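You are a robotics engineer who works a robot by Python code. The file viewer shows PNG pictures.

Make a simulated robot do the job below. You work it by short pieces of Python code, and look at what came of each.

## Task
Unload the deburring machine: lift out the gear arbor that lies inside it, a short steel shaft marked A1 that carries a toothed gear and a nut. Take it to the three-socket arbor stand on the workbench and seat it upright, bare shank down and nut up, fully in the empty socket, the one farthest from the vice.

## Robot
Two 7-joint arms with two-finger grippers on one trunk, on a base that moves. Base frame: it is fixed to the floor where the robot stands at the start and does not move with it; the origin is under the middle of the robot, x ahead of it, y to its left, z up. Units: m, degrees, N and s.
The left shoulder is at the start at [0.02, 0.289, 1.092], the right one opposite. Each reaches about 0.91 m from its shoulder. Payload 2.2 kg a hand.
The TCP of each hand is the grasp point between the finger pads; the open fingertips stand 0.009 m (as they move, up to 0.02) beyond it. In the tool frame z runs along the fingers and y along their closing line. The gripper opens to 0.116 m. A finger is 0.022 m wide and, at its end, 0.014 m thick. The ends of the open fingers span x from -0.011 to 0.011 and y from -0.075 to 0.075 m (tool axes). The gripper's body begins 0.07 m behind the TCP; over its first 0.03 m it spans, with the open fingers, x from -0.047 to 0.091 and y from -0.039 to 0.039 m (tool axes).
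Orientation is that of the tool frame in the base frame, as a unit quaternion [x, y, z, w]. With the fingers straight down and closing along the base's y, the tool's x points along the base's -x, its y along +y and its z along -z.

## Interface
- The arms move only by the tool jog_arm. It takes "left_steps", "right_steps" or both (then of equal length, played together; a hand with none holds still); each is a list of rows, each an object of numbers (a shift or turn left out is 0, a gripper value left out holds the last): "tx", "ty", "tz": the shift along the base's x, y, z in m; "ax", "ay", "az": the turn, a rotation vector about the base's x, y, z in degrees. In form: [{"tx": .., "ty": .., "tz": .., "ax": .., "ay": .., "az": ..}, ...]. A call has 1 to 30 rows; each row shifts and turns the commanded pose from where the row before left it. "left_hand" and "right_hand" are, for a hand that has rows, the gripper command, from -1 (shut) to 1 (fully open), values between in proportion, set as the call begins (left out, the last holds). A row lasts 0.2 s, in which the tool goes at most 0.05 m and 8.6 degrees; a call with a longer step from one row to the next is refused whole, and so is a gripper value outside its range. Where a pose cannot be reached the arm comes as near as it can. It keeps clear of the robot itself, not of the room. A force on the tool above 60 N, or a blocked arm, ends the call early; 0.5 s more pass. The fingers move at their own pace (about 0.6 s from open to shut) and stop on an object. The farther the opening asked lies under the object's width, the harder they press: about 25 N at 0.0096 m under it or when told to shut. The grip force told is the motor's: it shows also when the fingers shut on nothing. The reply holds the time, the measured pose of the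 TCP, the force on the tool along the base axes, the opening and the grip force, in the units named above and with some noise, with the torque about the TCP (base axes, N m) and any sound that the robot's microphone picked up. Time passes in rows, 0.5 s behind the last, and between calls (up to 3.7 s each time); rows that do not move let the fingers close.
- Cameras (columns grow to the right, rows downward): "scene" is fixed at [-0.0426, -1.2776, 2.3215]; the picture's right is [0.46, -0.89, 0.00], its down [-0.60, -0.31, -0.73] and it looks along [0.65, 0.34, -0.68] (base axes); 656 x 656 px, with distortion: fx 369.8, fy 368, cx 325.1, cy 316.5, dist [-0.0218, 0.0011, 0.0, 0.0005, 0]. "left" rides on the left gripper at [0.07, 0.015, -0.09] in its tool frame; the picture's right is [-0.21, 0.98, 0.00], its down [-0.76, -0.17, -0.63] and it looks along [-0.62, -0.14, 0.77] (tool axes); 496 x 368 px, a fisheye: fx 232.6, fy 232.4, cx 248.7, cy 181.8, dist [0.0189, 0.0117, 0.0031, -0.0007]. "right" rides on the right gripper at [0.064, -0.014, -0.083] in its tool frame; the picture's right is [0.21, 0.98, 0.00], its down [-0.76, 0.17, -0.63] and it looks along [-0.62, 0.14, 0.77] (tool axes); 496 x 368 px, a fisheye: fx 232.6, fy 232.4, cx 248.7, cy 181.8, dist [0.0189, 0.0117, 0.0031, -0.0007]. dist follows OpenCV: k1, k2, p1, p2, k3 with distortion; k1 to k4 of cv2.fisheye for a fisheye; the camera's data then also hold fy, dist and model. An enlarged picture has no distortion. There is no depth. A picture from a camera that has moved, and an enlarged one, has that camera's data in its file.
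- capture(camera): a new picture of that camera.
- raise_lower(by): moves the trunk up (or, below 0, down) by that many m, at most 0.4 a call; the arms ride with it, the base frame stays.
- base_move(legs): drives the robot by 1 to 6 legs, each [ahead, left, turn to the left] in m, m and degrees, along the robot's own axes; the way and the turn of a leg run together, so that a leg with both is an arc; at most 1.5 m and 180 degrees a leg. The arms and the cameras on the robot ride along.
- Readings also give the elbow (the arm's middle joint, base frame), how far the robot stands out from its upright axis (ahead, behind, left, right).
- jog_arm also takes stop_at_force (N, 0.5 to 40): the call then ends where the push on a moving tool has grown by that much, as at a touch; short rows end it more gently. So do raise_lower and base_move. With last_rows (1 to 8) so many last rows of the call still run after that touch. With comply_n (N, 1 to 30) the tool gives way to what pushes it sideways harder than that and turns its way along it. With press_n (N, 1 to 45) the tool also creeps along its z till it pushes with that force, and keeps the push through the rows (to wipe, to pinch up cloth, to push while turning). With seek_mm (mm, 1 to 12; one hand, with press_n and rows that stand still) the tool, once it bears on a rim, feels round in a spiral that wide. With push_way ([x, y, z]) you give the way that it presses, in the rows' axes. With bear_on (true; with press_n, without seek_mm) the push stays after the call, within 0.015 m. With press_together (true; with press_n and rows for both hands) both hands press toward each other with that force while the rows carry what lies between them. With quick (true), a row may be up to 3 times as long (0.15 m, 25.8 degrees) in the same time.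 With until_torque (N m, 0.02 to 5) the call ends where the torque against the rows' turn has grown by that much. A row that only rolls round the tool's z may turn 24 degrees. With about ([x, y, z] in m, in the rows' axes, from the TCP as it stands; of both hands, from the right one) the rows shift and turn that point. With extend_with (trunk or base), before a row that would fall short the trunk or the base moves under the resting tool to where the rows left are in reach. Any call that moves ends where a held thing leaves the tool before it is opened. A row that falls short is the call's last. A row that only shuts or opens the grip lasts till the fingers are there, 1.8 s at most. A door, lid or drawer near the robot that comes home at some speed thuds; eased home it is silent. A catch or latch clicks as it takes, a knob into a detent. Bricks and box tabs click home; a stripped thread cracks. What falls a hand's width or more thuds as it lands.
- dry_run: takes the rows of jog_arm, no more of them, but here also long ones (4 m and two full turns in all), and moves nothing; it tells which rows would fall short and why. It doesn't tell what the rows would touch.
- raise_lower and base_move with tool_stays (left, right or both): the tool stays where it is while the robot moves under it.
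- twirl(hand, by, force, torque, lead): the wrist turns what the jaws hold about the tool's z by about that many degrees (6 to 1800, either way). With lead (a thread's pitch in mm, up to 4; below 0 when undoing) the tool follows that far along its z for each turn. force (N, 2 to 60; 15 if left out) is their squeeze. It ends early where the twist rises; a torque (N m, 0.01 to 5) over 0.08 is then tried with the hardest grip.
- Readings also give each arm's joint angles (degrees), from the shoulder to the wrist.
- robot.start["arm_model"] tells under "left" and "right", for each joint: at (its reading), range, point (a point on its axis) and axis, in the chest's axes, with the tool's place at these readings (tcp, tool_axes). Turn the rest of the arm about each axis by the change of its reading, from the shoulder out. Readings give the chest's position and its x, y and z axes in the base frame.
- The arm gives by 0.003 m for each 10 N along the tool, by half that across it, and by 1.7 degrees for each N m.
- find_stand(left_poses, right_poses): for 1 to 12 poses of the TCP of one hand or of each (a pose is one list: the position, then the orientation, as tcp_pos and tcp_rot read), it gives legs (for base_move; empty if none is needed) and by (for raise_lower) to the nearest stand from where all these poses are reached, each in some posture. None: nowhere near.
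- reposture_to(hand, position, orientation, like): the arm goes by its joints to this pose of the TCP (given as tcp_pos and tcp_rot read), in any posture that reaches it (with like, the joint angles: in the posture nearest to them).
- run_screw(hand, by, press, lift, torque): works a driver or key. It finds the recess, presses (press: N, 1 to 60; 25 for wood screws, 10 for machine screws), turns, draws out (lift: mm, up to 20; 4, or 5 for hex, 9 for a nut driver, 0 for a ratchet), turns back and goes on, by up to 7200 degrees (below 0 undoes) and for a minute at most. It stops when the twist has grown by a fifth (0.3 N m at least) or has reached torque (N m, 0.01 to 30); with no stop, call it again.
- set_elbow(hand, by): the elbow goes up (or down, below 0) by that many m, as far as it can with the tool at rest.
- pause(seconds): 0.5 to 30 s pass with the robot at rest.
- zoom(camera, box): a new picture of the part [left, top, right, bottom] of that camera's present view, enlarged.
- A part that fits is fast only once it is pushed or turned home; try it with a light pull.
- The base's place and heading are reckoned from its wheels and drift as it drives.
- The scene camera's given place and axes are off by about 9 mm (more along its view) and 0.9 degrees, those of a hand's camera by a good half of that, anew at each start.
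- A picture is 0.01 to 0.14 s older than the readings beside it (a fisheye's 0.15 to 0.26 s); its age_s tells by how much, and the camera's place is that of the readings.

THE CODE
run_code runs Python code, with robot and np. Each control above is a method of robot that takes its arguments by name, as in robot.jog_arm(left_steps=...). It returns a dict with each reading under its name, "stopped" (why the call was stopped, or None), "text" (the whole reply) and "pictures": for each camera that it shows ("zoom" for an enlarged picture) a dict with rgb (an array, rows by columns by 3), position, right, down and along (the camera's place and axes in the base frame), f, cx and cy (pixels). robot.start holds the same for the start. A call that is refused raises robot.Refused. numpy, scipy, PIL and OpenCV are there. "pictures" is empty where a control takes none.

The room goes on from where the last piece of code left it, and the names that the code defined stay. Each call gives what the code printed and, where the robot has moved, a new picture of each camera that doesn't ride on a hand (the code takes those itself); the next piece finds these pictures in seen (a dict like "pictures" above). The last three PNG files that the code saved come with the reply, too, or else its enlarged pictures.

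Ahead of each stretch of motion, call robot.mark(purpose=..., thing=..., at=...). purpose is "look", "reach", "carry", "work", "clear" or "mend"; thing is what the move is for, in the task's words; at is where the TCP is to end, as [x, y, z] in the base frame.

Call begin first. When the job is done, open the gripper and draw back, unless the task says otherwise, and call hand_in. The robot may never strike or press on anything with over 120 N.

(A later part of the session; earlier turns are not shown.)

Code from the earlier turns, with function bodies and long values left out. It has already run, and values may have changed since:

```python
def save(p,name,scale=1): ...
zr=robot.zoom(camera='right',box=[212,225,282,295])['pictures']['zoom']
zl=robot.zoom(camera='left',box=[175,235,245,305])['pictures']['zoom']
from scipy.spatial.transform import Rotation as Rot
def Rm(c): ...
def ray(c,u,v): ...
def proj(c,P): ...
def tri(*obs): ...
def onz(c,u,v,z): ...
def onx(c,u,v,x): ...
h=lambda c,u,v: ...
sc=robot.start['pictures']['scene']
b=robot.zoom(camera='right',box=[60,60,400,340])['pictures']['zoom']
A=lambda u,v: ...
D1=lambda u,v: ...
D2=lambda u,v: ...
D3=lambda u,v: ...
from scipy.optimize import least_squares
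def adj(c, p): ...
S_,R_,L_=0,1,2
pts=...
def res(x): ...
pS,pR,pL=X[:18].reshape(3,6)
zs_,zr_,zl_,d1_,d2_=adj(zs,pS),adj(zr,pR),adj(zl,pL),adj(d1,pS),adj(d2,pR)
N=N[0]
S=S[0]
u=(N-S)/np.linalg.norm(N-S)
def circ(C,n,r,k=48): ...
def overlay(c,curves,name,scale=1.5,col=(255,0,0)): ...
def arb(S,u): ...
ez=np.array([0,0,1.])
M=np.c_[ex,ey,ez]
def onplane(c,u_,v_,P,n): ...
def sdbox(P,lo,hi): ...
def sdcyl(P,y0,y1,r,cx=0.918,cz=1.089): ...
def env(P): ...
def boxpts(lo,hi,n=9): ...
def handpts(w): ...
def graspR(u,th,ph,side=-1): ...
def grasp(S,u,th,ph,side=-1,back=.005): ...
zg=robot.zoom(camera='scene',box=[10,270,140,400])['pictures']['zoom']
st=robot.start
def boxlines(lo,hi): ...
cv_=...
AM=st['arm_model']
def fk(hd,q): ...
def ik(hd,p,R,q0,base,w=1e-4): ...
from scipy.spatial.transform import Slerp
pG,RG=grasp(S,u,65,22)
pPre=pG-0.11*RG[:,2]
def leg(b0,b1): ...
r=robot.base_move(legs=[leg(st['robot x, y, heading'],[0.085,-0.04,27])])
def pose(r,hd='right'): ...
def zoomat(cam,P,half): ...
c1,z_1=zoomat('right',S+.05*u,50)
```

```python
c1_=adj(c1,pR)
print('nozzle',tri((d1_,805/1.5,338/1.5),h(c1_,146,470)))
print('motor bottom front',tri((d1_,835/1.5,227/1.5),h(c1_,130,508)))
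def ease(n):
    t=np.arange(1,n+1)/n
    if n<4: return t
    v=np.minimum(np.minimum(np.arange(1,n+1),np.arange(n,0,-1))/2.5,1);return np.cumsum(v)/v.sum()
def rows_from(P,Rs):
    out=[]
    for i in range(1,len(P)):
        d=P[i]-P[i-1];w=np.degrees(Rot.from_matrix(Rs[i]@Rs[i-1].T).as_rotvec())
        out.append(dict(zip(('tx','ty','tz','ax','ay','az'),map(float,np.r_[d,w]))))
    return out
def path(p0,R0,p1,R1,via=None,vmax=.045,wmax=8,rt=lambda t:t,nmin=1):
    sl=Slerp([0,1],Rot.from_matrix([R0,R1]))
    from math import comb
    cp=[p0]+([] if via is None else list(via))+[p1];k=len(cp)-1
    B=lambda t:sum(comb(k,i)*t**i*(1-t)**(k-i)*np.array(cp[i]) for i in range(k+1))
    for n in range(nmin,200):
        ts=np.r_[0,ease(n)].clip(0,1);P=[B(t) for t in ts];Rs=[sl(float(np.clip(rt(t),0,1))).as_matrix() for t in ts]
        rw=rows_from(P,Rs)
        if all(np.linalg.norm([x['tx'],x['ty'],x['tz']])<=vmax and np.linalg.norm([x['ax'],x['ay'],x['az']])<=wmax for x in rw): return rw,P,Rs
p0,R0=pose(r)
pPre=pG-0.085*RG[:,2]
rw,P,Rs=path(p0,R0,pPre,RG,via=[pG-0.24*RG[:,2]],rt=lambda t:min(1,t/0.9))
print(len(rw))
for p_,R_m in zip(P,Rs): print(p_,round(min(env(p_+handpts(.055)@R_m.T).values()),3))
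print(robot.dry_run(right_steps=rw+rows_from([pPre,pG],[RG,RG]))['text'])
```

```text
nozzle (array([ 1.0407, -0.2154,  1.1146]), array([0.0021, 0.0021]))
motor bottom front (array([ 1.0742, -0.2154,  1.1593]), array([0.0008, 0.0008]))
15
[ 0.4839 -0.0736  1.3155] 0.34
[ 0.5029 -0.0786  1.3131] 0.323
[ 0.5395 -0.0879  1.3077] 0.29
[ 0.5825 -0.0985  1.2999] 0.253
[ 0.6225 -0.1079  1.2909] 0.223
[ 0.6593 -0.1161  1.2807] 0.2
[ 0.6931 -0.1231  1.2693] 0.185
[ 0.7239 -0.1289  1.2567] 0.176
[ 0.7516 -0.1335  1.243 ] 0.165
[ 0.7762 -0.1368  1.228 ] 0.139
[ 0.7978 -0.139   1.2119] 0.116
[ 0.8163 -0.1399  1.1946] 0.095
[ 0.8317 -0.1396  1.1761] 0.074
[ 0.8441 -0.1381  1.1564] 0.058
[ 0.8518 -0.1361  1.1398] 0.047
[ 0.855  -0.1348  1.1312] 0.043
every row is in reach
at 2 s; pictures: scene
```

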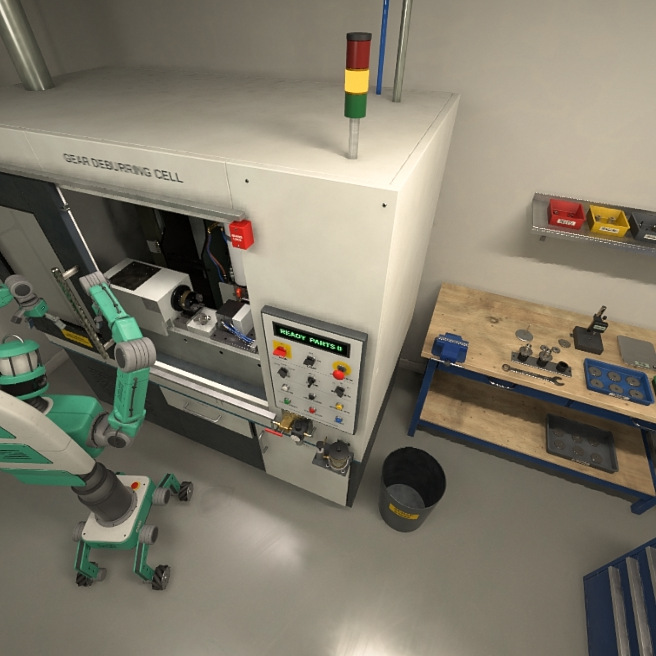

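```python
robot.mark(purpose='reach',thing='gear arbor A1',at=[float(v) for v in pG])
r=robot.jog_arm(right_steps=rw,right_hand=-0.1)
print(r['text'])
pc,Rc=pPre.copy(),RG.copy()
r2=r
c2,z_2=zoomat('right',S+.05*u,90)
_,zs2=zoomat('scene',S+.05*u+[0,0,.06],45)
save(c2,'a.png',2.5);overlay(adj(z_2,pR),arb(S,u),'b.png',2);save(zs2,'c.png',1.5)
```

```text
t: 6.4
left_tcp_pos: [0.3702, 0.2361, 1.2702]
left_tcp_rot: [-0.227, 0.974, 0.001, -0.001]
left_ft_force: [0.2, -0.4, 0.3]
left_torque: [-0.02, 0.01, -0.03]
left_grip_width: 0.1145
left_gripper_force: 0.0
left_joint angles: [169.2, 9.8, 40.6, 86.8, -14.5, -91.1, 39.1]
left_elbow: [0.0372, 0.3, 1.4439]
right_tcp_pos: [0.8538, -0.1341, 1.1359]
right_tcp_rot: [0.539, 0.824, 0.149, 0.089]
right_ft_force: [0.8, 0.2, -0.1]
right_torque: [0.0, 0.01, 0.03]
right_grip_width: 0.0508
right_gripper_force: 0.1
right_joint angles: [144.0, 26.5, 20.5, 66.7, -35.7, -64.0, 99.8]
right_elbow: [0.4919, -0.3353, 1.3406]
right joints allow a turn about the tool's z of: [120.0, -280.0]
trunk travel left (down, up): [-0.236, 0.254]
robot x, y, heading: [0.0811, -0.0407, 26.4]
stands out: [0.693, 0.309, 0.405, 0.518]
chest position: [0.088, -0.0434, 1.0918]
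chest axes: [[0.8965, 0.443, -0.0036], [-0.443, 0.8965, 0.0015], [0.0039, 0.0002, 1.0]]
at 6 s; pictures: scene, a.png, b.png, c.png
```

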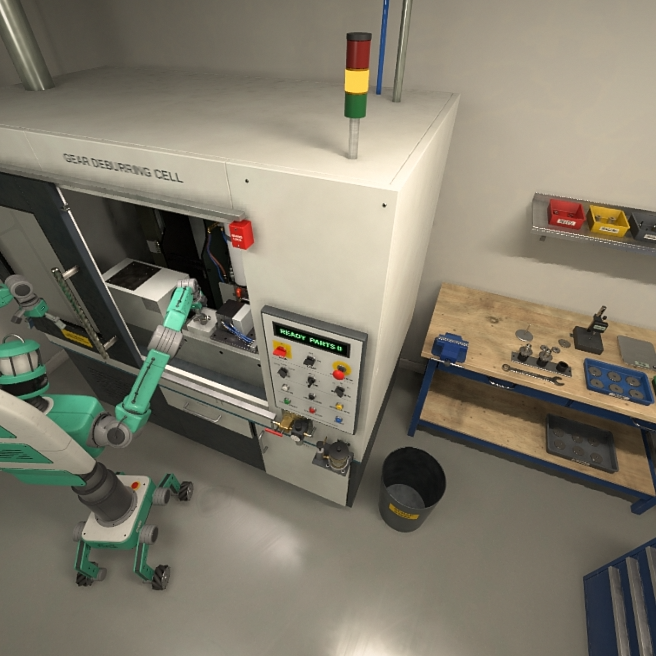

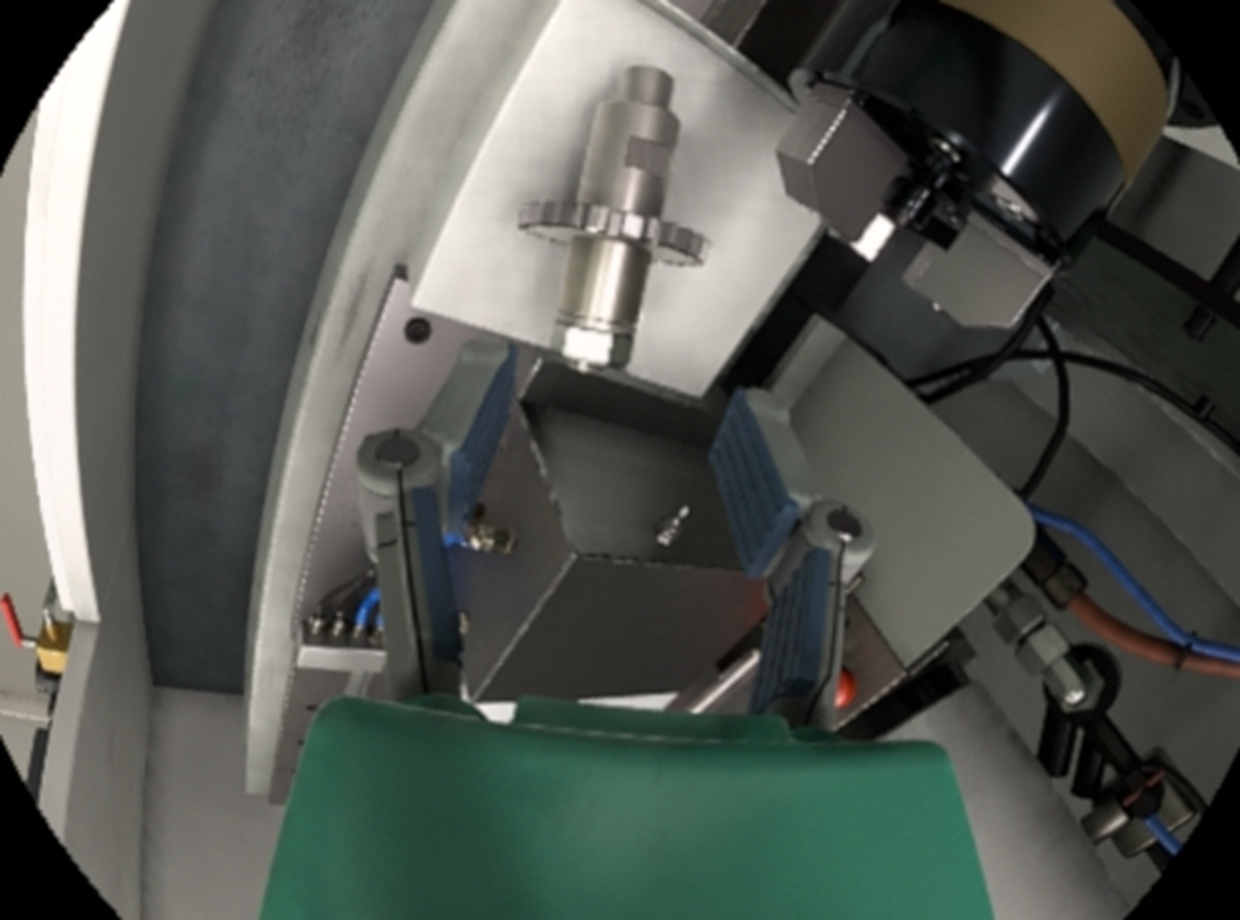

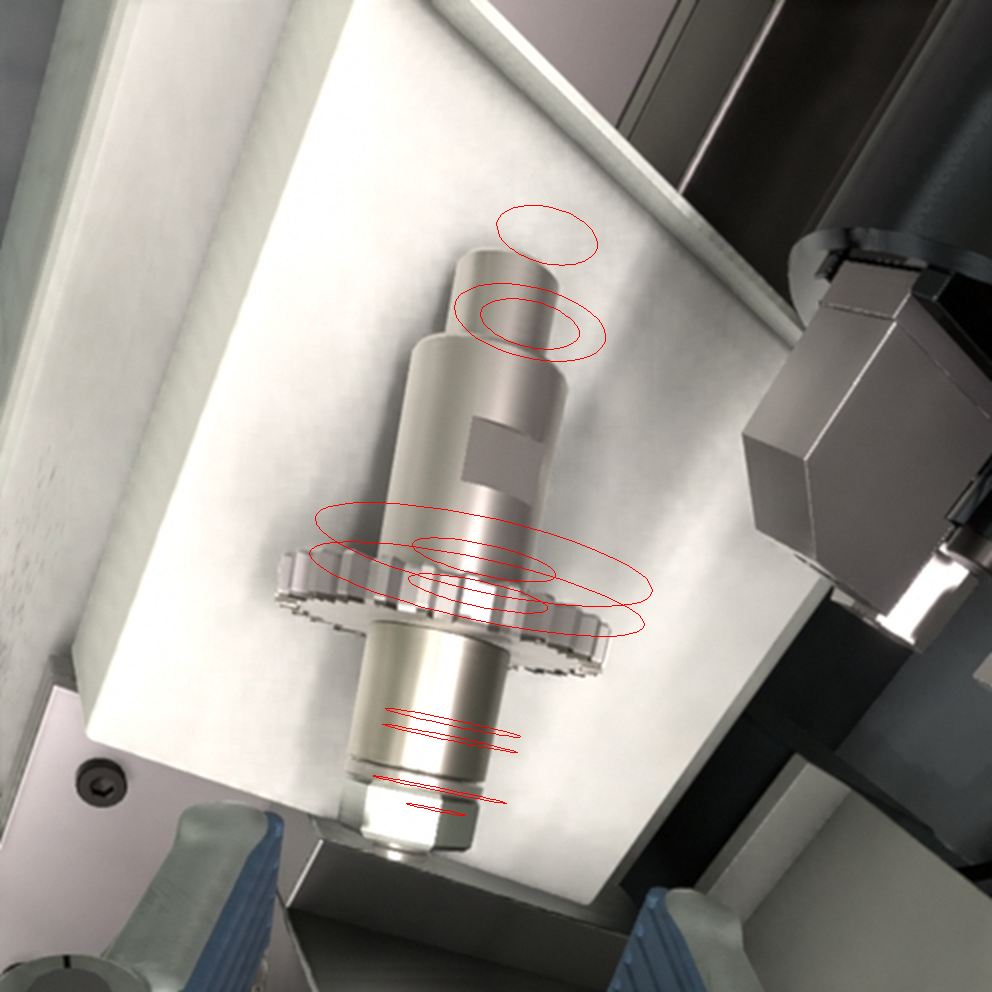

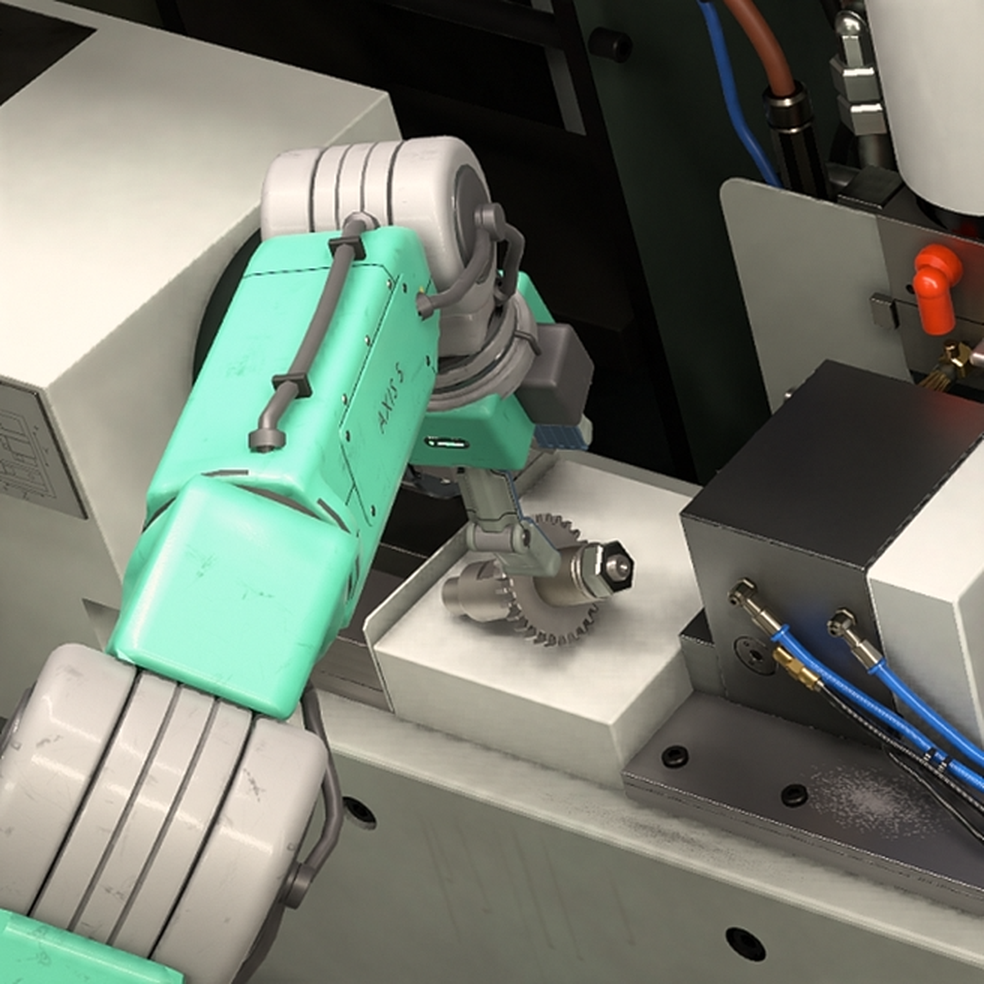

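```python
zf=robot.zoom(camera='right',box=[132,95,362,325])['pictures']['zoom'];save(zf,'a.png',2.5)
za=robot.zoom(camera='right',box=[178,18,318,158])['pictures']['zoom'];save(za,'b.png',2.5)
_,zs3=zoomat('scene',S+.05*u+[0,0,.03],22);save(zs3,'c.png',1.5)
```

```text
at 6 s; pictures: a.png, b.png, c.png
```

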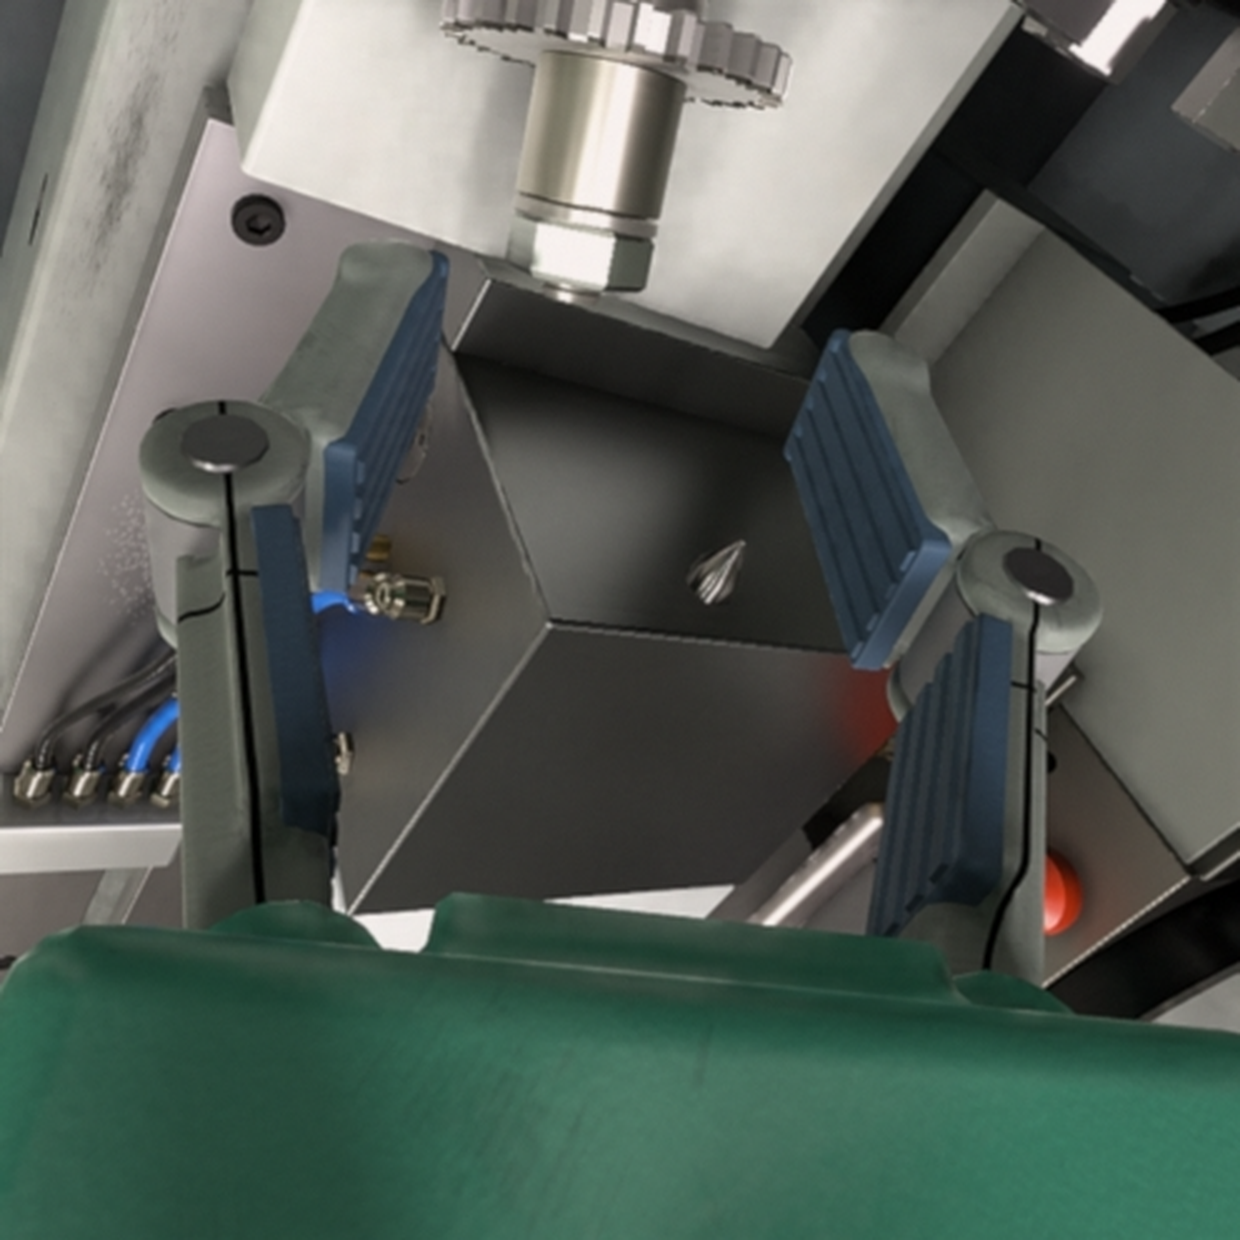

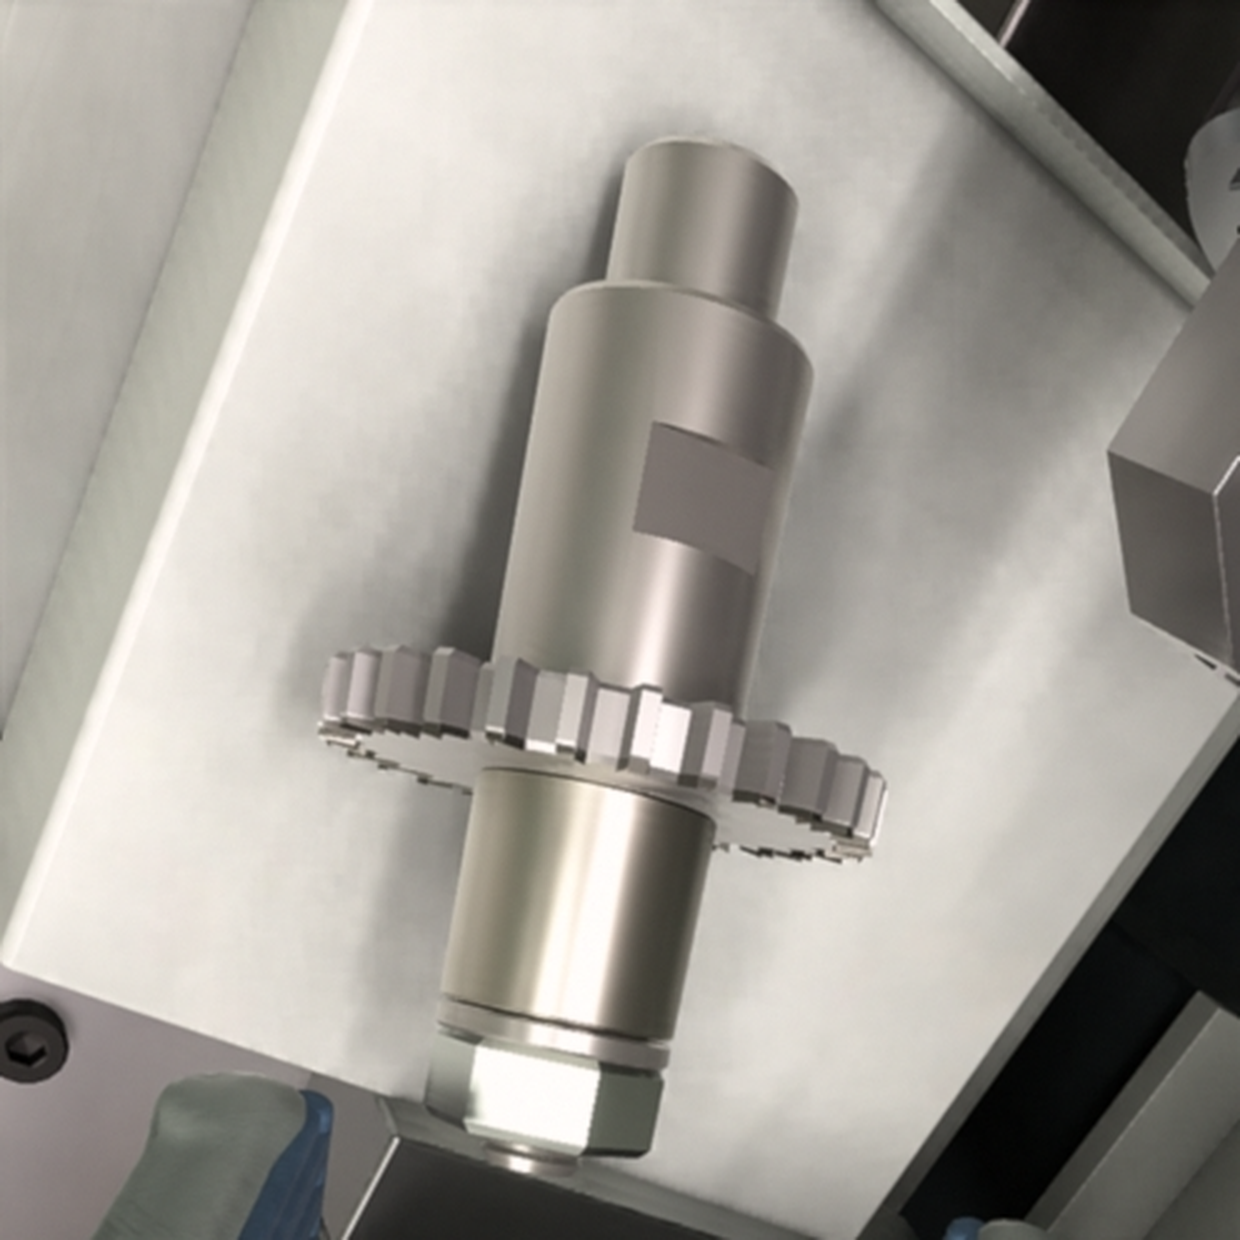

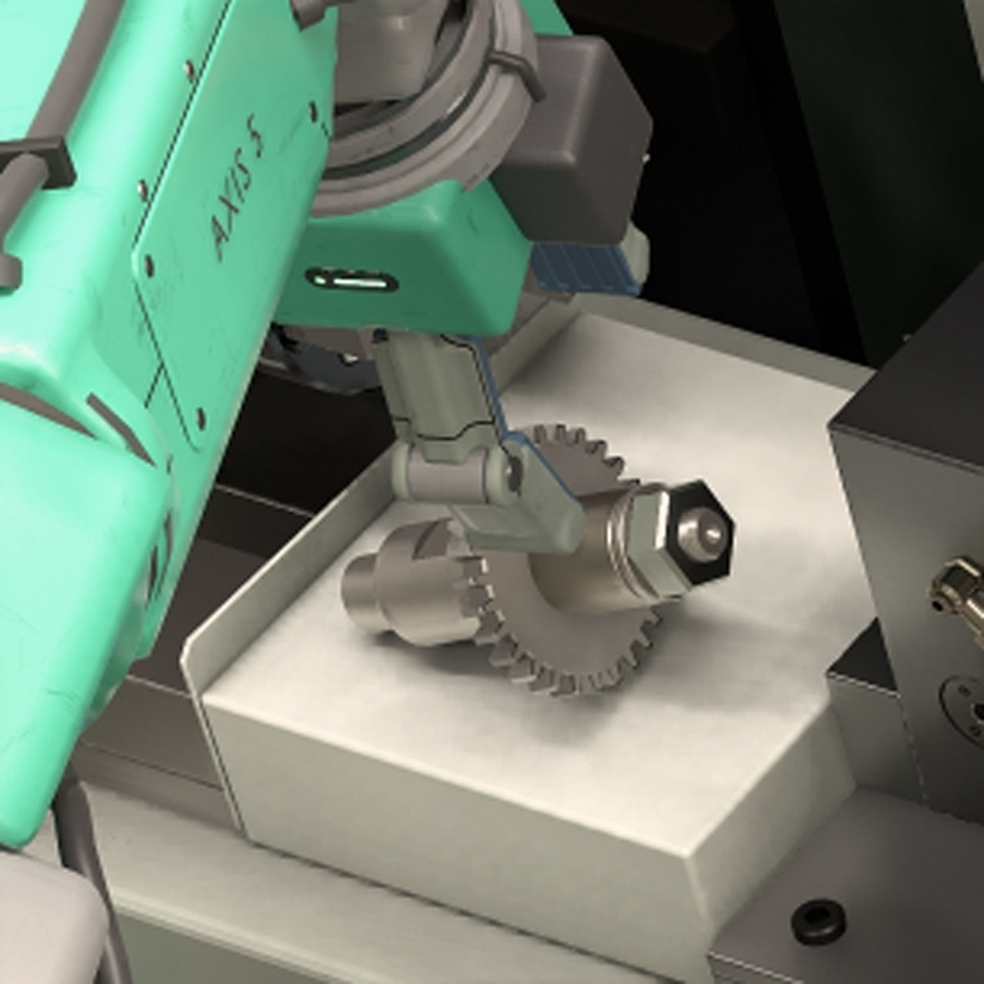

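```python
def moved(c,R,t):
    d=dict(c);d['position']=R@np.array(c['position'])+t;d['right'],d['down'],d['along']=(R@Rm(c)).T;return d
def intool(c,p,R): return moved(c,R.T,-R.T@p)
def px(c,u_,v_,s): return (c,(u_+.5)/s-.5,(v_+.5)/s-.5)
N_=3 # right cam, now
pts2=[list(o) for o in pts]
pts2[0]+=[(N_,)+px(zf,243,171,2.5)]
pts2[1]+=[(N_,)+px(z_1,877,405,2)]
pts2[2]+=[(N_,)+px(zf,257,221,2.5),(N_,)+px(z_1,139,60,2)]
pts2[3]+=[(N_,)+px(z_1,196,299,2),(N_,)+px(zf,422,440,2.5)]
pts2[4]+=[(N_,)+px(z_1,847,758,2)]
pts2[5]+=[(N_,)+px(za,704,500,2.5),(N_,)+px(z_1,651,499,2)]
pts2+=[[(S_,)+px(zs3,831,427,1.5),(N_,)+px(zf,551,622,2.5),(N_,)+px(z_1,122,535,2)]]
p2,R2=pose(r2);pst,Rst=pose(st)
sil=[(N_,za,2.5,0,[(548,320),(496,650),(812,385),(748,710)]),(N_,za,2.5,1,[(476,785),(443,985),(714,830),(673,1035)]),(N_,za,2.5,2,[(625,170),(608,275),(797,210),(779,315)]),
 (R_,zr,2,0,[(480,436),(605,386),(520,555),(648,502)]),(R_,zr,2,1,[(340,493),(415,462),(375,611),(460,577)]),(L_,zl,2,0,[(500,408),(598,337),(550,527),(665,441)]),
 (S_,zs3,1.5,1,[(590,494),(625,487),(580,614),(630,608)]),(S_,zs3,1.5,0,[(410,524),(440,646)])]
def unit(az,el): return np.array([np.cos(el)*np.cos(az),np.cos(el)*np.sin(az),np.sin(el)])
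def camx(x,k,cam):
    if k==N_: return adj(cam,x[6:12])
    return moved(adj(cam,x[6*k:6*k+6]),Rot.from_rotvec([0,0,x[20]]).as_matrix(),np.array([x[18],x[19],0]))
def ang(cam,u_,v_,P,sg=1.2):
    o,d=ray(cam,u_,v_);w=P-o;return list(np.cross(d,w/np.linalg.norm(w))/(sg/cam['f']))
def res2(x):
    r=[];K=38
    for i,obs in enumerate(pts2):
        P=x[K+3*i:K+3+3*i]
        for k,cam,u_,v_ in obs: r+=ang(camx(x,k,cam),u_,v_,P)
    for k,(s1,s2) in enumerate([(0.007,0.009),(0.003,0.005),(0.003,0.005)]):
        r+=list(x[6*k:6*k+3]/s1)+list(x[6*k+3:6*k+6]/s2)
    r+=list(x[18:21]/[.004,.004,.008])
    hx,hy,hz1,hz2,zt=x[21:26];w1,w2=.0508/2,.1143/2
    ct=intool(adj(zf,x[6:12]),p2,R2);cb=intool(adj(b,x[6:12]),pst,Rst)
    r+=ang(*px(ct,225,444,2.5),np.array([hx,-w1-hy,hz1]),.8)+ang(*px(ct,1038,573,2.5),np.array([hx,w1+hy,hz1]),.8)
    r+=ang(*px(cb,263,445,2),np.array([hx,-w2-hy,hz2]),.8)+ang(*px(cb,860,535,2),np.array([hx,w2+hy,hz2]),.8)
    r+=ang(*px(ct,446,257,2.5),np.array([.0105,-w1,zt]),2)+ang(*px(ct,836,332,2.5),np.array([.0105,w1,zt]),2)+ang(*px(ct,785,453,2.5),np.array([-.0105,w1,zt]),2)
    r+=ang(*px(camx(x,S_,zs3),513,475,1.5),p2+R2@np.array([-hx,-w1-hy,hz1]),2.5)
    r+=[(hx-.0125)/.002,(zt-.018)/.002]
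    Nn=x[26:29];uu=unit(*x[29:31]);rad=x[31:34]
    r+=ang(*px(camx(x,S_,zs3),712,535,1.5),Nn)+ang(*px(camx(x,N_,za),530,1165,2.5),Nn,2)+ang(*px(camx(x,R_,zr),281,581,2),Nn,2)
    for k,cam,s_,ri,L in sil:
        cc=camx(x,k,cam)
        for u_,v_ in L:
            o,d=ray(*px(cc,u_,v_,s_));n=np.cross(d,uu);n/=np.linalg.norm(n)
            r.append((abs((Nn-o)@n)-rad[ri])/(np.linalg.norm(Nn-o)*.8/cam['f']))
    r+=list(x[34:38])
    return np.array(r)
x0=np.r_[np.zeros(21),.0125,.012,-.02,-.03,.018,N,np.arctan2(u[1],u[0]),np.arcsin(u[2]),.014,.0135,.009,np.zeros(4),np.concatenate([tri(*[o[1:] for o in obs])[0] for obs in pts2])]
sol=least_squares(res2,x0,loss='soft_l1',x_scale=.01,max_nfev=60);X2=sol.x
sd=np.sqrt(np.diag(np.linalg.inv(sol.jac.T@sol.jac)))
print(sol.cost,len(sol.fun));print(X2[:18].reshape(3,6));print(sd[:18].reshape(3,6));print('drift',X2[18:21],'fing',X2[21:26]);print('N',X2[26:29],sd[26:31],unit(*X2[29:31]),X2[31:34])
print(X2[38:].reshape(-1,3)@M)
N=X2[26:29];u=unit(*X2[29:31]);pR=X2[6:12];pL=X2[12:18];pS=X2[:6]
def oncyl(cam,u_,v_,N,uu,rad):
    o,d=ray(cam,u_,v_);w=o-N;wp=w-uu*(w@uu);dp=d-uu*(d@uu)
    A_,B_,C_=dp@dp,2*wp@dp,wp@wp-rad**2;t=(-B_-np.sqrt(max(B_*B_-4*A_*C_,0)))/(2*A_);return round(float((w+t*d)@uu),4)
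za_=adj(za,pR)
for nm,ri,L in[('tip',2,[(700,139),(770,165)]),('shoulder',0,[(640,284),(740,308)]),('gear top',1,[(540,771),(590,779),(660,797)]),('washer',1,[(500,1013),(560,1026),(620,1037)]),('nut',1,[(540,1050),(530,1140)])]:
    print(nm,[oncyl(*px(za_,a_,b_,2.5),N,u,X2[31+ri]) for a_,b_ in L])
print('gear',[oncyl(*px(za_,a_,b_,2.5),N,u,.032) for a_,b_ in[(580,675),(568,757)]])
```

```text
214.07406032200663 231
[[-0.0033  0.0031 -0.0008  0.0047 -0.0037 -0.0112]
 [-0.0004 -0.0025 -0.0187 -0.0038  0.0025 -0.0031]
 [ 0.0016  0.0026 -0.0017 -0.0077  0.0016  0.0061]]
[[0.0068 0.0068 0.0057 0.0041 0.0038 0.004 ]
 [0.0007 0.0014 0.002  0.0021 0.0023 0.0026]
 [0.0026 0.0036 0.0028 0.0058 0.0037 0.0045]]
drift [-0.0022 -0.0005 -0.0054] fing [ 0.0085  0.0172 -0.0205 -0.0298  0.0188]
N [ 0.8768 -0.1457  1.0696] [0.0011 0.0006 0.0023 0.0064 0.0085] [ 0.2354 -0.8926  0.3846] [0.014  0.0133 0.009 ]
[[ 0.8098 -0.2403  1.0207]
 [ 0.8092 -0.108   1.0204]
 [ 0.8215 -0.2613  0.9989]
 [ 0.8634 -0.2854  1.0347]
 [ 0.8559 -0.074   1.1089]
 [ 0.8486 -0.1537  1.054 ]
 [ 0.5865 -0.713   0.8662]
 [ 0.5717  0.0412  0.8646]
 [ 0.5227 -0.7078  0.8663]
 [ 0.7813 -0.0919  0.9298]
 [ 0.7824 -0.3114  0.9303]
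 [ 0.8657 -0.3589  1.1145]
 [ 0.8317 -0.0296  1.0183]
 [ 0.8635 -0.262   1.1136]]
tip [-0.101, -0.1009]
shoulder [-0.0861, -0.0861]
gear top [-0.0412, -0.0413, -0.0412]
washer [-0.0165, -0.0165, -0.0166]
nut [-0.0136, -0.0041]
gear [-0.0475, -0.0404]
at 6 s; pictures: none, as the robot has not moved
```

```python
f_=sol.fun;i0=0
for i,obs in enumerate(pts2):
    print(i,[(o[0],round(float(np.linalg.norm(f_[i0+3*j:i0+3*j+3])),1)) for j,o in enumerate(obs)]);i0+=3*len(obs)
print(f_[i0:i0+21].round(1));i0+=21
print(np.linalg.norm(f_[i0:i0+24].reshape(-1,3),axis=1).round(1),f_[i0+24:i0+26]);i0+=26
print(np.linalg.norm(f_[i0:i0+9].reshape(-1,3),axis=1).round(1),f_[i0+9:].round(1))
ct=intool(zf,p2,R2);cb=intool(b,pst,Rst)
print(ct['position'],Rm(ct),cb['position'],Rm(cb))
for xx in(.011,.0135):
    print(xx,onx(*px(ct,225,444,2.5),xx),onx(*px(ct,1038,573,2.5),xx),onx(*px(cb,263,445,2),xx),onx(*px(cb,860,535,2),xx))
print(onx(*px(ct,446,257,2.5),.0105),onx(*px(ct,836,332,2.5),.0105),onx(*px(ct,785,453,2.5),-.0105))
print(onx(*px(ct,356,447,2.5),.0105),onx(*px(ct,922,541,2.5),.0105),onx(*px(ct,350,592,2.5),-.0105),onx(*px(ct,855,668,2.5),-.0105))
```

```text
0 [(0, 0.6), (1, 0.2), (2, 1.2), (3, 0.3)]
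1 [(0, 0.0), (1, 0.2), (2, 0.2), (3, 0.3)]
2 [(0, 0.4), (1, 0.3), (2, 0.6), (3, 1.3), (3, 73.9)]
3 [(0, 1.3), (1, 0.6), (2, 0.4), (3, 0.2), (3, 3.0)]
4 [(0, 0.1), (1, 0.0), (3, 0.2)]
5 [(1, 1.0), (2, 0.6), (3, 0.4), (3, 0.4)]
6 [(0, 0.9), (1, 1.0), (2, 0.6)]
7 [(0, 0.3), (1, 0.7), (2, 1.0)]
8 [(0, 0.4), (1, 0.1), (2, 0.7)]
9 [(0, 0.0), (1, 0.1), (2, 0.3)]
10 [(0, 0.1), (1, 0.0), (2, 0.2)]
11 [(0, 0.4), (1, 0.9)]
12 [(0, 0.0), (1, 0.0)]
13 [(0, 0.1), (3, 0.5), (3, 0.8)]
[-0.5  0.4 -0.1  0.5 -0.4 -1.2 -0.1 -0.8 -6.2 -0.8  0.5 -0.6  0.5  0.9
 -0.6 -1.5  0.3  1.2 -0.5 -0.1 -0.7]
[ 0.9  2.3 30.7 18.4  2.7  0.6  0.4  4. ] [-2.0233  0.3913]
[1.3 0.2 0.3] [ 0.4 -1.2 -0.3  0.8  0.4 -0.  -0.7 -0.4  0.2 -0.4 -0.4  0.8 -1.1 -0.9
 -0.1 -0.4 -0.1  0.5 -0.2  0.2  0.2  0.5  0.5 -0.9  0.4  0.8 -1.7  0.5
  0.3  1.8  0.   0.  -0.   0. ]
[ 0.0638 -0.0145 -0.0834] [[ 0.2152 -0.7584 -0.6152]
 [ 0.9766  0.1663  0.1366]
 [-0.0013 -0.6302  0.7764]] [ 0.0622 -0.0135 -0.0831] [[ 0.2145 -0.7548 -0.6201]
 [ 0.9767  0.166   0.1358]
 [ 0.0005 -0.6347  0.7727]]
0.011 [ 0.011  -0.034  -0.0246] [ 0.011   0.0323 -0.0243] [ 0.011  -0.0471 -0.0354] [ 0.011   0.046  -0.0355]
0.0135 [ 0.0135 -0.033  -0.0274] [ 0.0135  0.0301 -0.0271] [ 0.0135 -0.0454 -0.0377] [ 0.0135  0.0431 -0.0379]
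[ 0.0105 -0.0223  0.01  ] [0.0105 0.0203 0.0099] [-0.0105  0.0218  0.0145]
[ 0.0105 -0.0248 -0.0219] [ 0.0105  0.0226 -0.0221] [-0.0105 -0.0251 -0.0184] [-0.0105  0.025  -0.0188]
at 6 s; pictures: none, as the robot has not moved
```

```python
pts2[2]=pts2[2][:-1]
USEF=1
def res2(x):
    r=[];K=38
    for i,obs in enumerate(pts2):
        P=x[K+3*i:K+3+3*i]
        for k,cam,u_,v_ in obs: r+=ang(camx(x,k,cam),u_,v_,P,.8)
    for k,(s1,s2) in enumerate([(0.006,0.009),(0.003,0.005),(0.003,0.005)]):
        r+=list(x[6*k:6*k+3]/s1/[1,1,4])+list(x[6*k+3:6*k+6]/s2)
    r+=list(x[18:21]/[.003,.003,.006])
    hx,hy,hz1,hz2,zt=x[21:26];hy2,wt,xw=x[34:37]
    ct=intool(adj(zf,x[6:12]),p2,R2);cb=intool(adj(b,x[6:12]),pst,Rst)
    r+=ang(*px(ct,225,444,2.5),np.array([hx,-hy,hz1]),.8)+ang(*px(ct,1038,573,2.5),np.array([hx,hy,hz1]),.8)
    r+=ang(*px(cb,263,445,2),np.array([hx,-hy2,hz2]),3)+ang(*px(cb,860,535,2),np.array([hx,hy2,hz2]),3)
    r+=ang(*px(ct,446,257,2.5),np.array([xw,-wt,zt]),2)+ang(*px(ct,836,332,2.5),np.array([xw,wt,zt]),2)+ang(*px(ct,785,453,2.5),np.array([-xw,wt,zt]),2)
    cs=camx(x,S_,zs3)
    r+=ang(*px(cs,513,475,1.5),p2+R2@np.array([-hx,-hy,hz1]),2)+ang(*px(cs,637,293,1.5),p2+R2@np.array([-xw,wt,zt]),3)
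    r+=[USEF*(xw-.0105)/.0006,USEF*(wt-.0254)/.001]
    Nn=x[26:29];uu=unit(*x[29:31]);rad=x[31:34]
    r+=ang(*px(cs,712,535,1.5),Nn)+ang(*px(camx(x,N_,za),530,1165,2.5),Nn,2)+ang(*px(camx(x,R_,zr),281,581,2),Nn,2)
    for k,cam,s_,ri,L in sil:
        cc=camx(x,k,cam)
        for u_,v_ in L:
            o,d=ray(*px(cc,u_,v_,s_));n=np.cross(d,uu);n/=np.linalg.norm(n)
            r.append((abs((Nn-o)@n)-rad[ri])/(np.linalg.norm(Nn-o)*.8/cam['f']))
    r+=[x[37]]
    return np.array(r)
x0=X2.copy();x0[21:23]=.013,.04;x0[34:37]=.055,.025,.0105
for USEF in(0,1):
    sol=least_squares(res2,x0,loss='soft_l1',x_scale=.01,max_nfev=40);X2=sol.x
    sd=np.sqrt(np.diag(np.linalg.inv(sol.jac.T@sol.jac)))
    print(USEF,sol.cost);print(X2[:18].reshape(3,6));print(sd[6:12]);print('drift',X2[18:21],'fing',X2[21:26],X2[34:37]);print('N',X2[26:29],sd[26:31],unit(*X2[29:31]),X2[31:34])
N=X2[26:29];u=unit(*X2[29:31]);pR=X2[6:12];pL=X2[12:18];pS=X2[:6]
ct=intool(adj(zf,pR),p2,R2);cb=intool(adj(b,pR),pst,Rst);xw=X2[36]
print(onx(*px(ct,356,447,2.5),xw),onx(*px(ct,922,541,2.5),xw),onx(*px(ct,350,592,2.5),-xw),onx(*px(ct,855,668,2.5),-xw))
print('open',onx(*px(cb,800,415,2),xw),onx(*px(cb,805,510,2),xw),onx(*px(cb,765,462,2),-xw),onx(*px(cb,763,555,2),-xw))
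print(X2[38:].reshape(-1,3)@M)
```

```text
0 29.923876566139057
[[-0.0029 -0.0005 -0.0008  0.0031 -0.004  -0.0102]
 [ 0.0006 -0.0005 -0.0206 -0.003  -0.     -0.003 ]
 [ 0.0011  0.0034 -0.004  -0.0088  0.0013  0.0074]]
[0.0003 0.0024 0.0028 0.0019 0.0017 0.0024]
drift [-0.0017  0.0002 -0.0054] fing [ 0.0119  0.0407 -0.0269 -0.04    0.0159] [0.0575 0.0263 0.0109]
N [ 0.8764 -0.1459  1.0725] [0.0013 0.0006 0.0035 0.006  0.008 ] [ 0.2345 -0.8926  0.3852] [0.014  0.0133 0.009 ]
1 30.350940295617647
[[-0.0032 -0.0005 -0.0003  0.0031 -0.004  -0.0103]
 [ 0.0006 -0.0004 -0.0204 -0.0029 -0.0003 -0.003 ]
 [ 0.001   0.0034 -0.0038 -0.0089  0.0012  0.0074]]
[0.0003 0.0024 0.0028 0.0019 0.0017 0.0024]
drift [-0.0016  0.0002 -0.0053] fing [ 0.0119  0.0406 -0.0269 -0.04    0.0158] [0.0574 0.0262 0.0108]
N [ 0.8764 -0.146   1.0725] [0.0013 0.0006 0.0035 0.006  0.008 ] [ 0.2342 -0.8925  0.3855] [0.014  0.0133 0.009 ]
[ 0.0108 -0.0295 -0.0233] [ 0.0108  0.0292 -0.0233] [-0.0108 -0.0292 -0.0229] [-0.0108  0.0298 -0.0232]
open [0.0108 0.0624 0.0027] [ 0.0108  0.0486 -0.034 ] [-0.0108  0.0638  0.0057] [-0.0108  0.0509 -0.0305]
[[ 0.8094 -0.2404  1.0237]
 [ 0.8091 -0.1082  1.0232]
 [ 0.8212 -0.2612  1.0017]
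 [ 0.8629 -0.2856  1.0378]
 [ 0.856  -0.0743  1.1114]
 [ 0.8484 -0.154   1.0568]
 [ 0.5859 -0.7122  0.8697]
 [ 0.5724  0.0412  0.8675]
 [ 0.5224 -0.707   0.8698]
 [ 0.7811 -0.0922  0.933 ]
 [ 0.782  -0.3115  0.9335]
 [ 0.8656 -0.3588  1.1172]
 [ 0.8315 -0.0301  1.0212]
 [ 0.8632 -0.2622  1.1164]]
at 6 s; pictures: none, as the robot has not moved
```

```python
S=N-.101*u
prof=[(0,.009),(.015,.009),(.015,.014),(.0535,.014),(.0535,.0315),(.0598,.0315),(.0598,.0133),(.0845,.0133),(.0874,.0133),(.097,.0133),(.101,.006)]
shift=M@np.array([-.0112,-.0036,.0162])
RG=graspR(u,65,21);pG=S+.0808*u+.002*RG[:,2]
print(pG,{k:round(v*1000) for k,v in env(pG+handpts(.05)@RG.T-shift).items()})
rw,P,Rs=path(p2,R2,pG,RG,via=[pG-.045*RG[:,2]],vmax=.016)
print(len(rw))
robot.mark(purpose='reach',thing='gear arbor A1',at=[float(v) for v in pG])
r=robot.jog_arm(right_steps=rw)
def brief(r,hd='right'):
    print({k:v for k,v in r.items() if k.startswith(hd) or k in('stopped','t','robot x, y, heading','stands out','chest position') or 'sound' in k})
brief(r);r3=r
c3,z_3=zoomat('right',S+.05*u,150)
_,zs4=zoomat('scene',S+.05*u+[0,0,.03],28)
overlay(adj(c3,pR),arb(S,u),'a.png',2.5);save(zs4,'b.png',1.5)
```

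```text
[ 0.8723 -0.1276  1.0629] {'tray': 9, 'tail': 16, 'hose': 33, 'jaw': 22, 'chuck': 23, 'head': 110}
7
{'stopped': None, 't': 8.2, 'right_tcp_pos': [0.8712, -0.1287, 1.0621], 'right_tcp_rot': [0.539, 0.825, 0.145, 0.085], 'right_ft_force': [0.7, 0.2, 0.2], 'right_torque': [0.05, 0.02, -0.02], 'right_grip_width': 0.0508, 'right_gripper_force': 0.1, 'right_joint angles': [137.8, 26.4, 18.8, 68.0, -35.5, -56.6, 99.6], 'right_elbow': [0.5171, -0.3221, 1.3168], "right joints allow a turn about the tool's z of": [120.0, -280.0], 'robot x, y, heading': [0.0811, -0.0407, 26.4], 'stands out': [0.712, 0.309, 0.405, 0.518], 'chest position': [0.0882, -0.0435, 1.0918]}
at 8 s; pictures: scene, a.png, b.png
```

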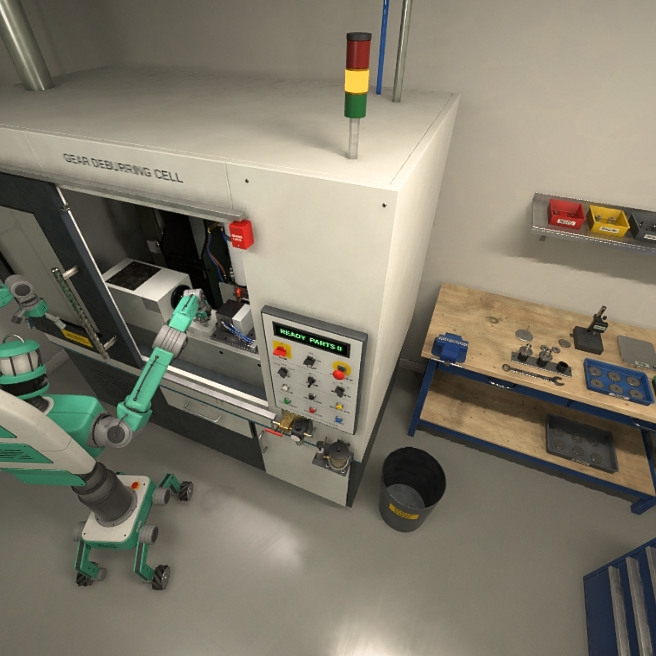

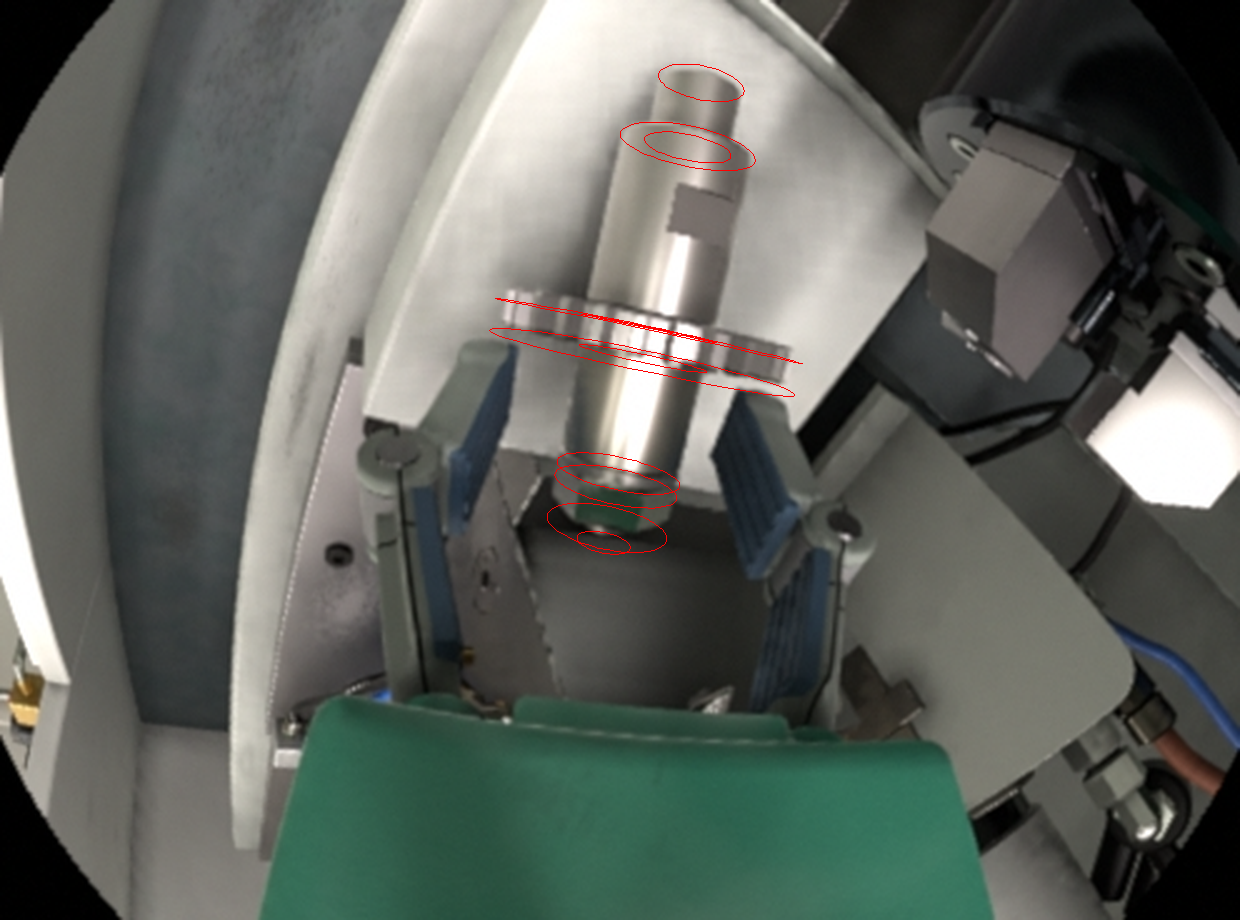

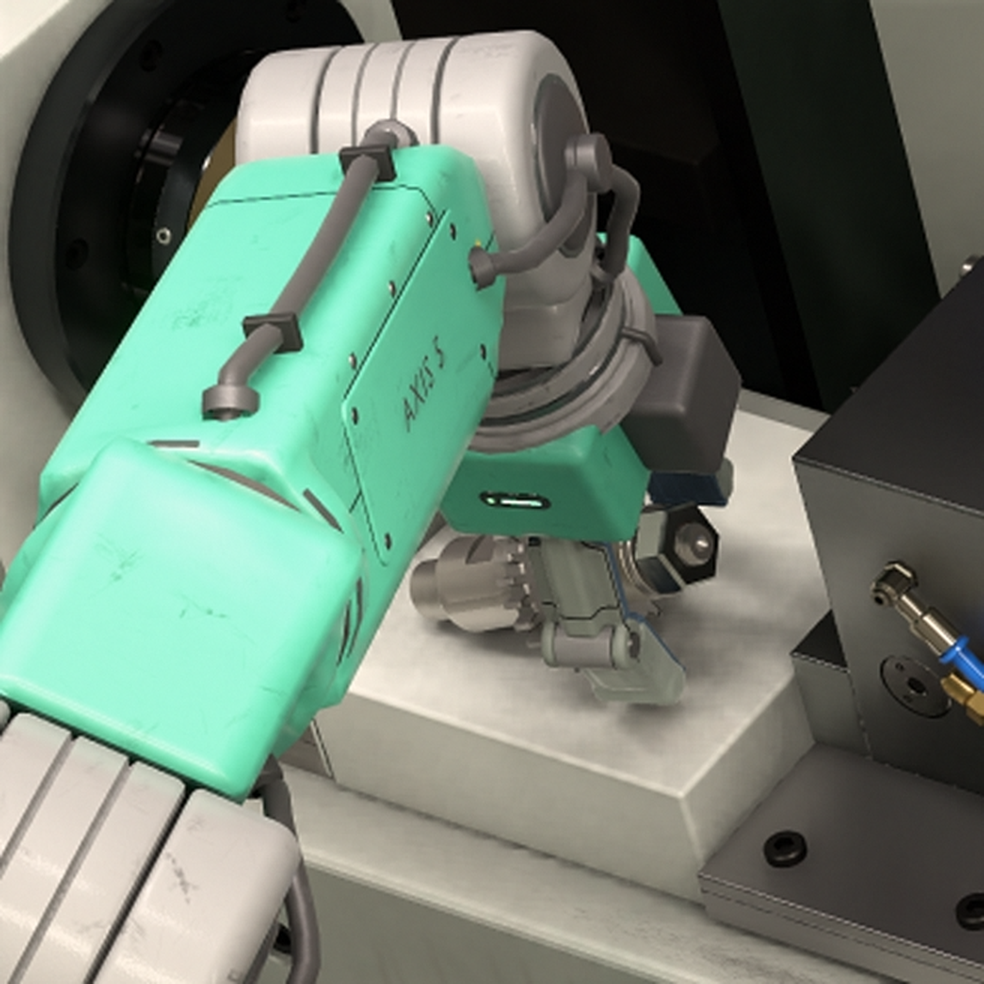

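```python
cc=robot.capture(camera='right');print(cc['text']);print([k for k in cc])
c3b=cc['pictures']['right'];print(c3['position'],c3b['position'],c2['position'],zf['position'])
z3=robot.zoom(camera='right',box=[150,15,370,235])['pictures']['zoom']
overlay(adj(z3,pR),arb(S,u),'a.png',2.5);save(z3,'b.png',2.5)
_,zs4=zoomat('scene',S+.05*u+[0,0,.0],18);save(zs4,'c.png',1.5)
```

```text
taken
['stopped', 'text', 'taken', 'pictures']
[ 0.8103 -0.0873  1.1358] [ 0.8103 -0.0873  1.1358] [ 0.79   -0.0936  1.2102] [ 0.79   -0.0936  1.2102]
at 8 s; pictures: a.png, b.png, c.png
```

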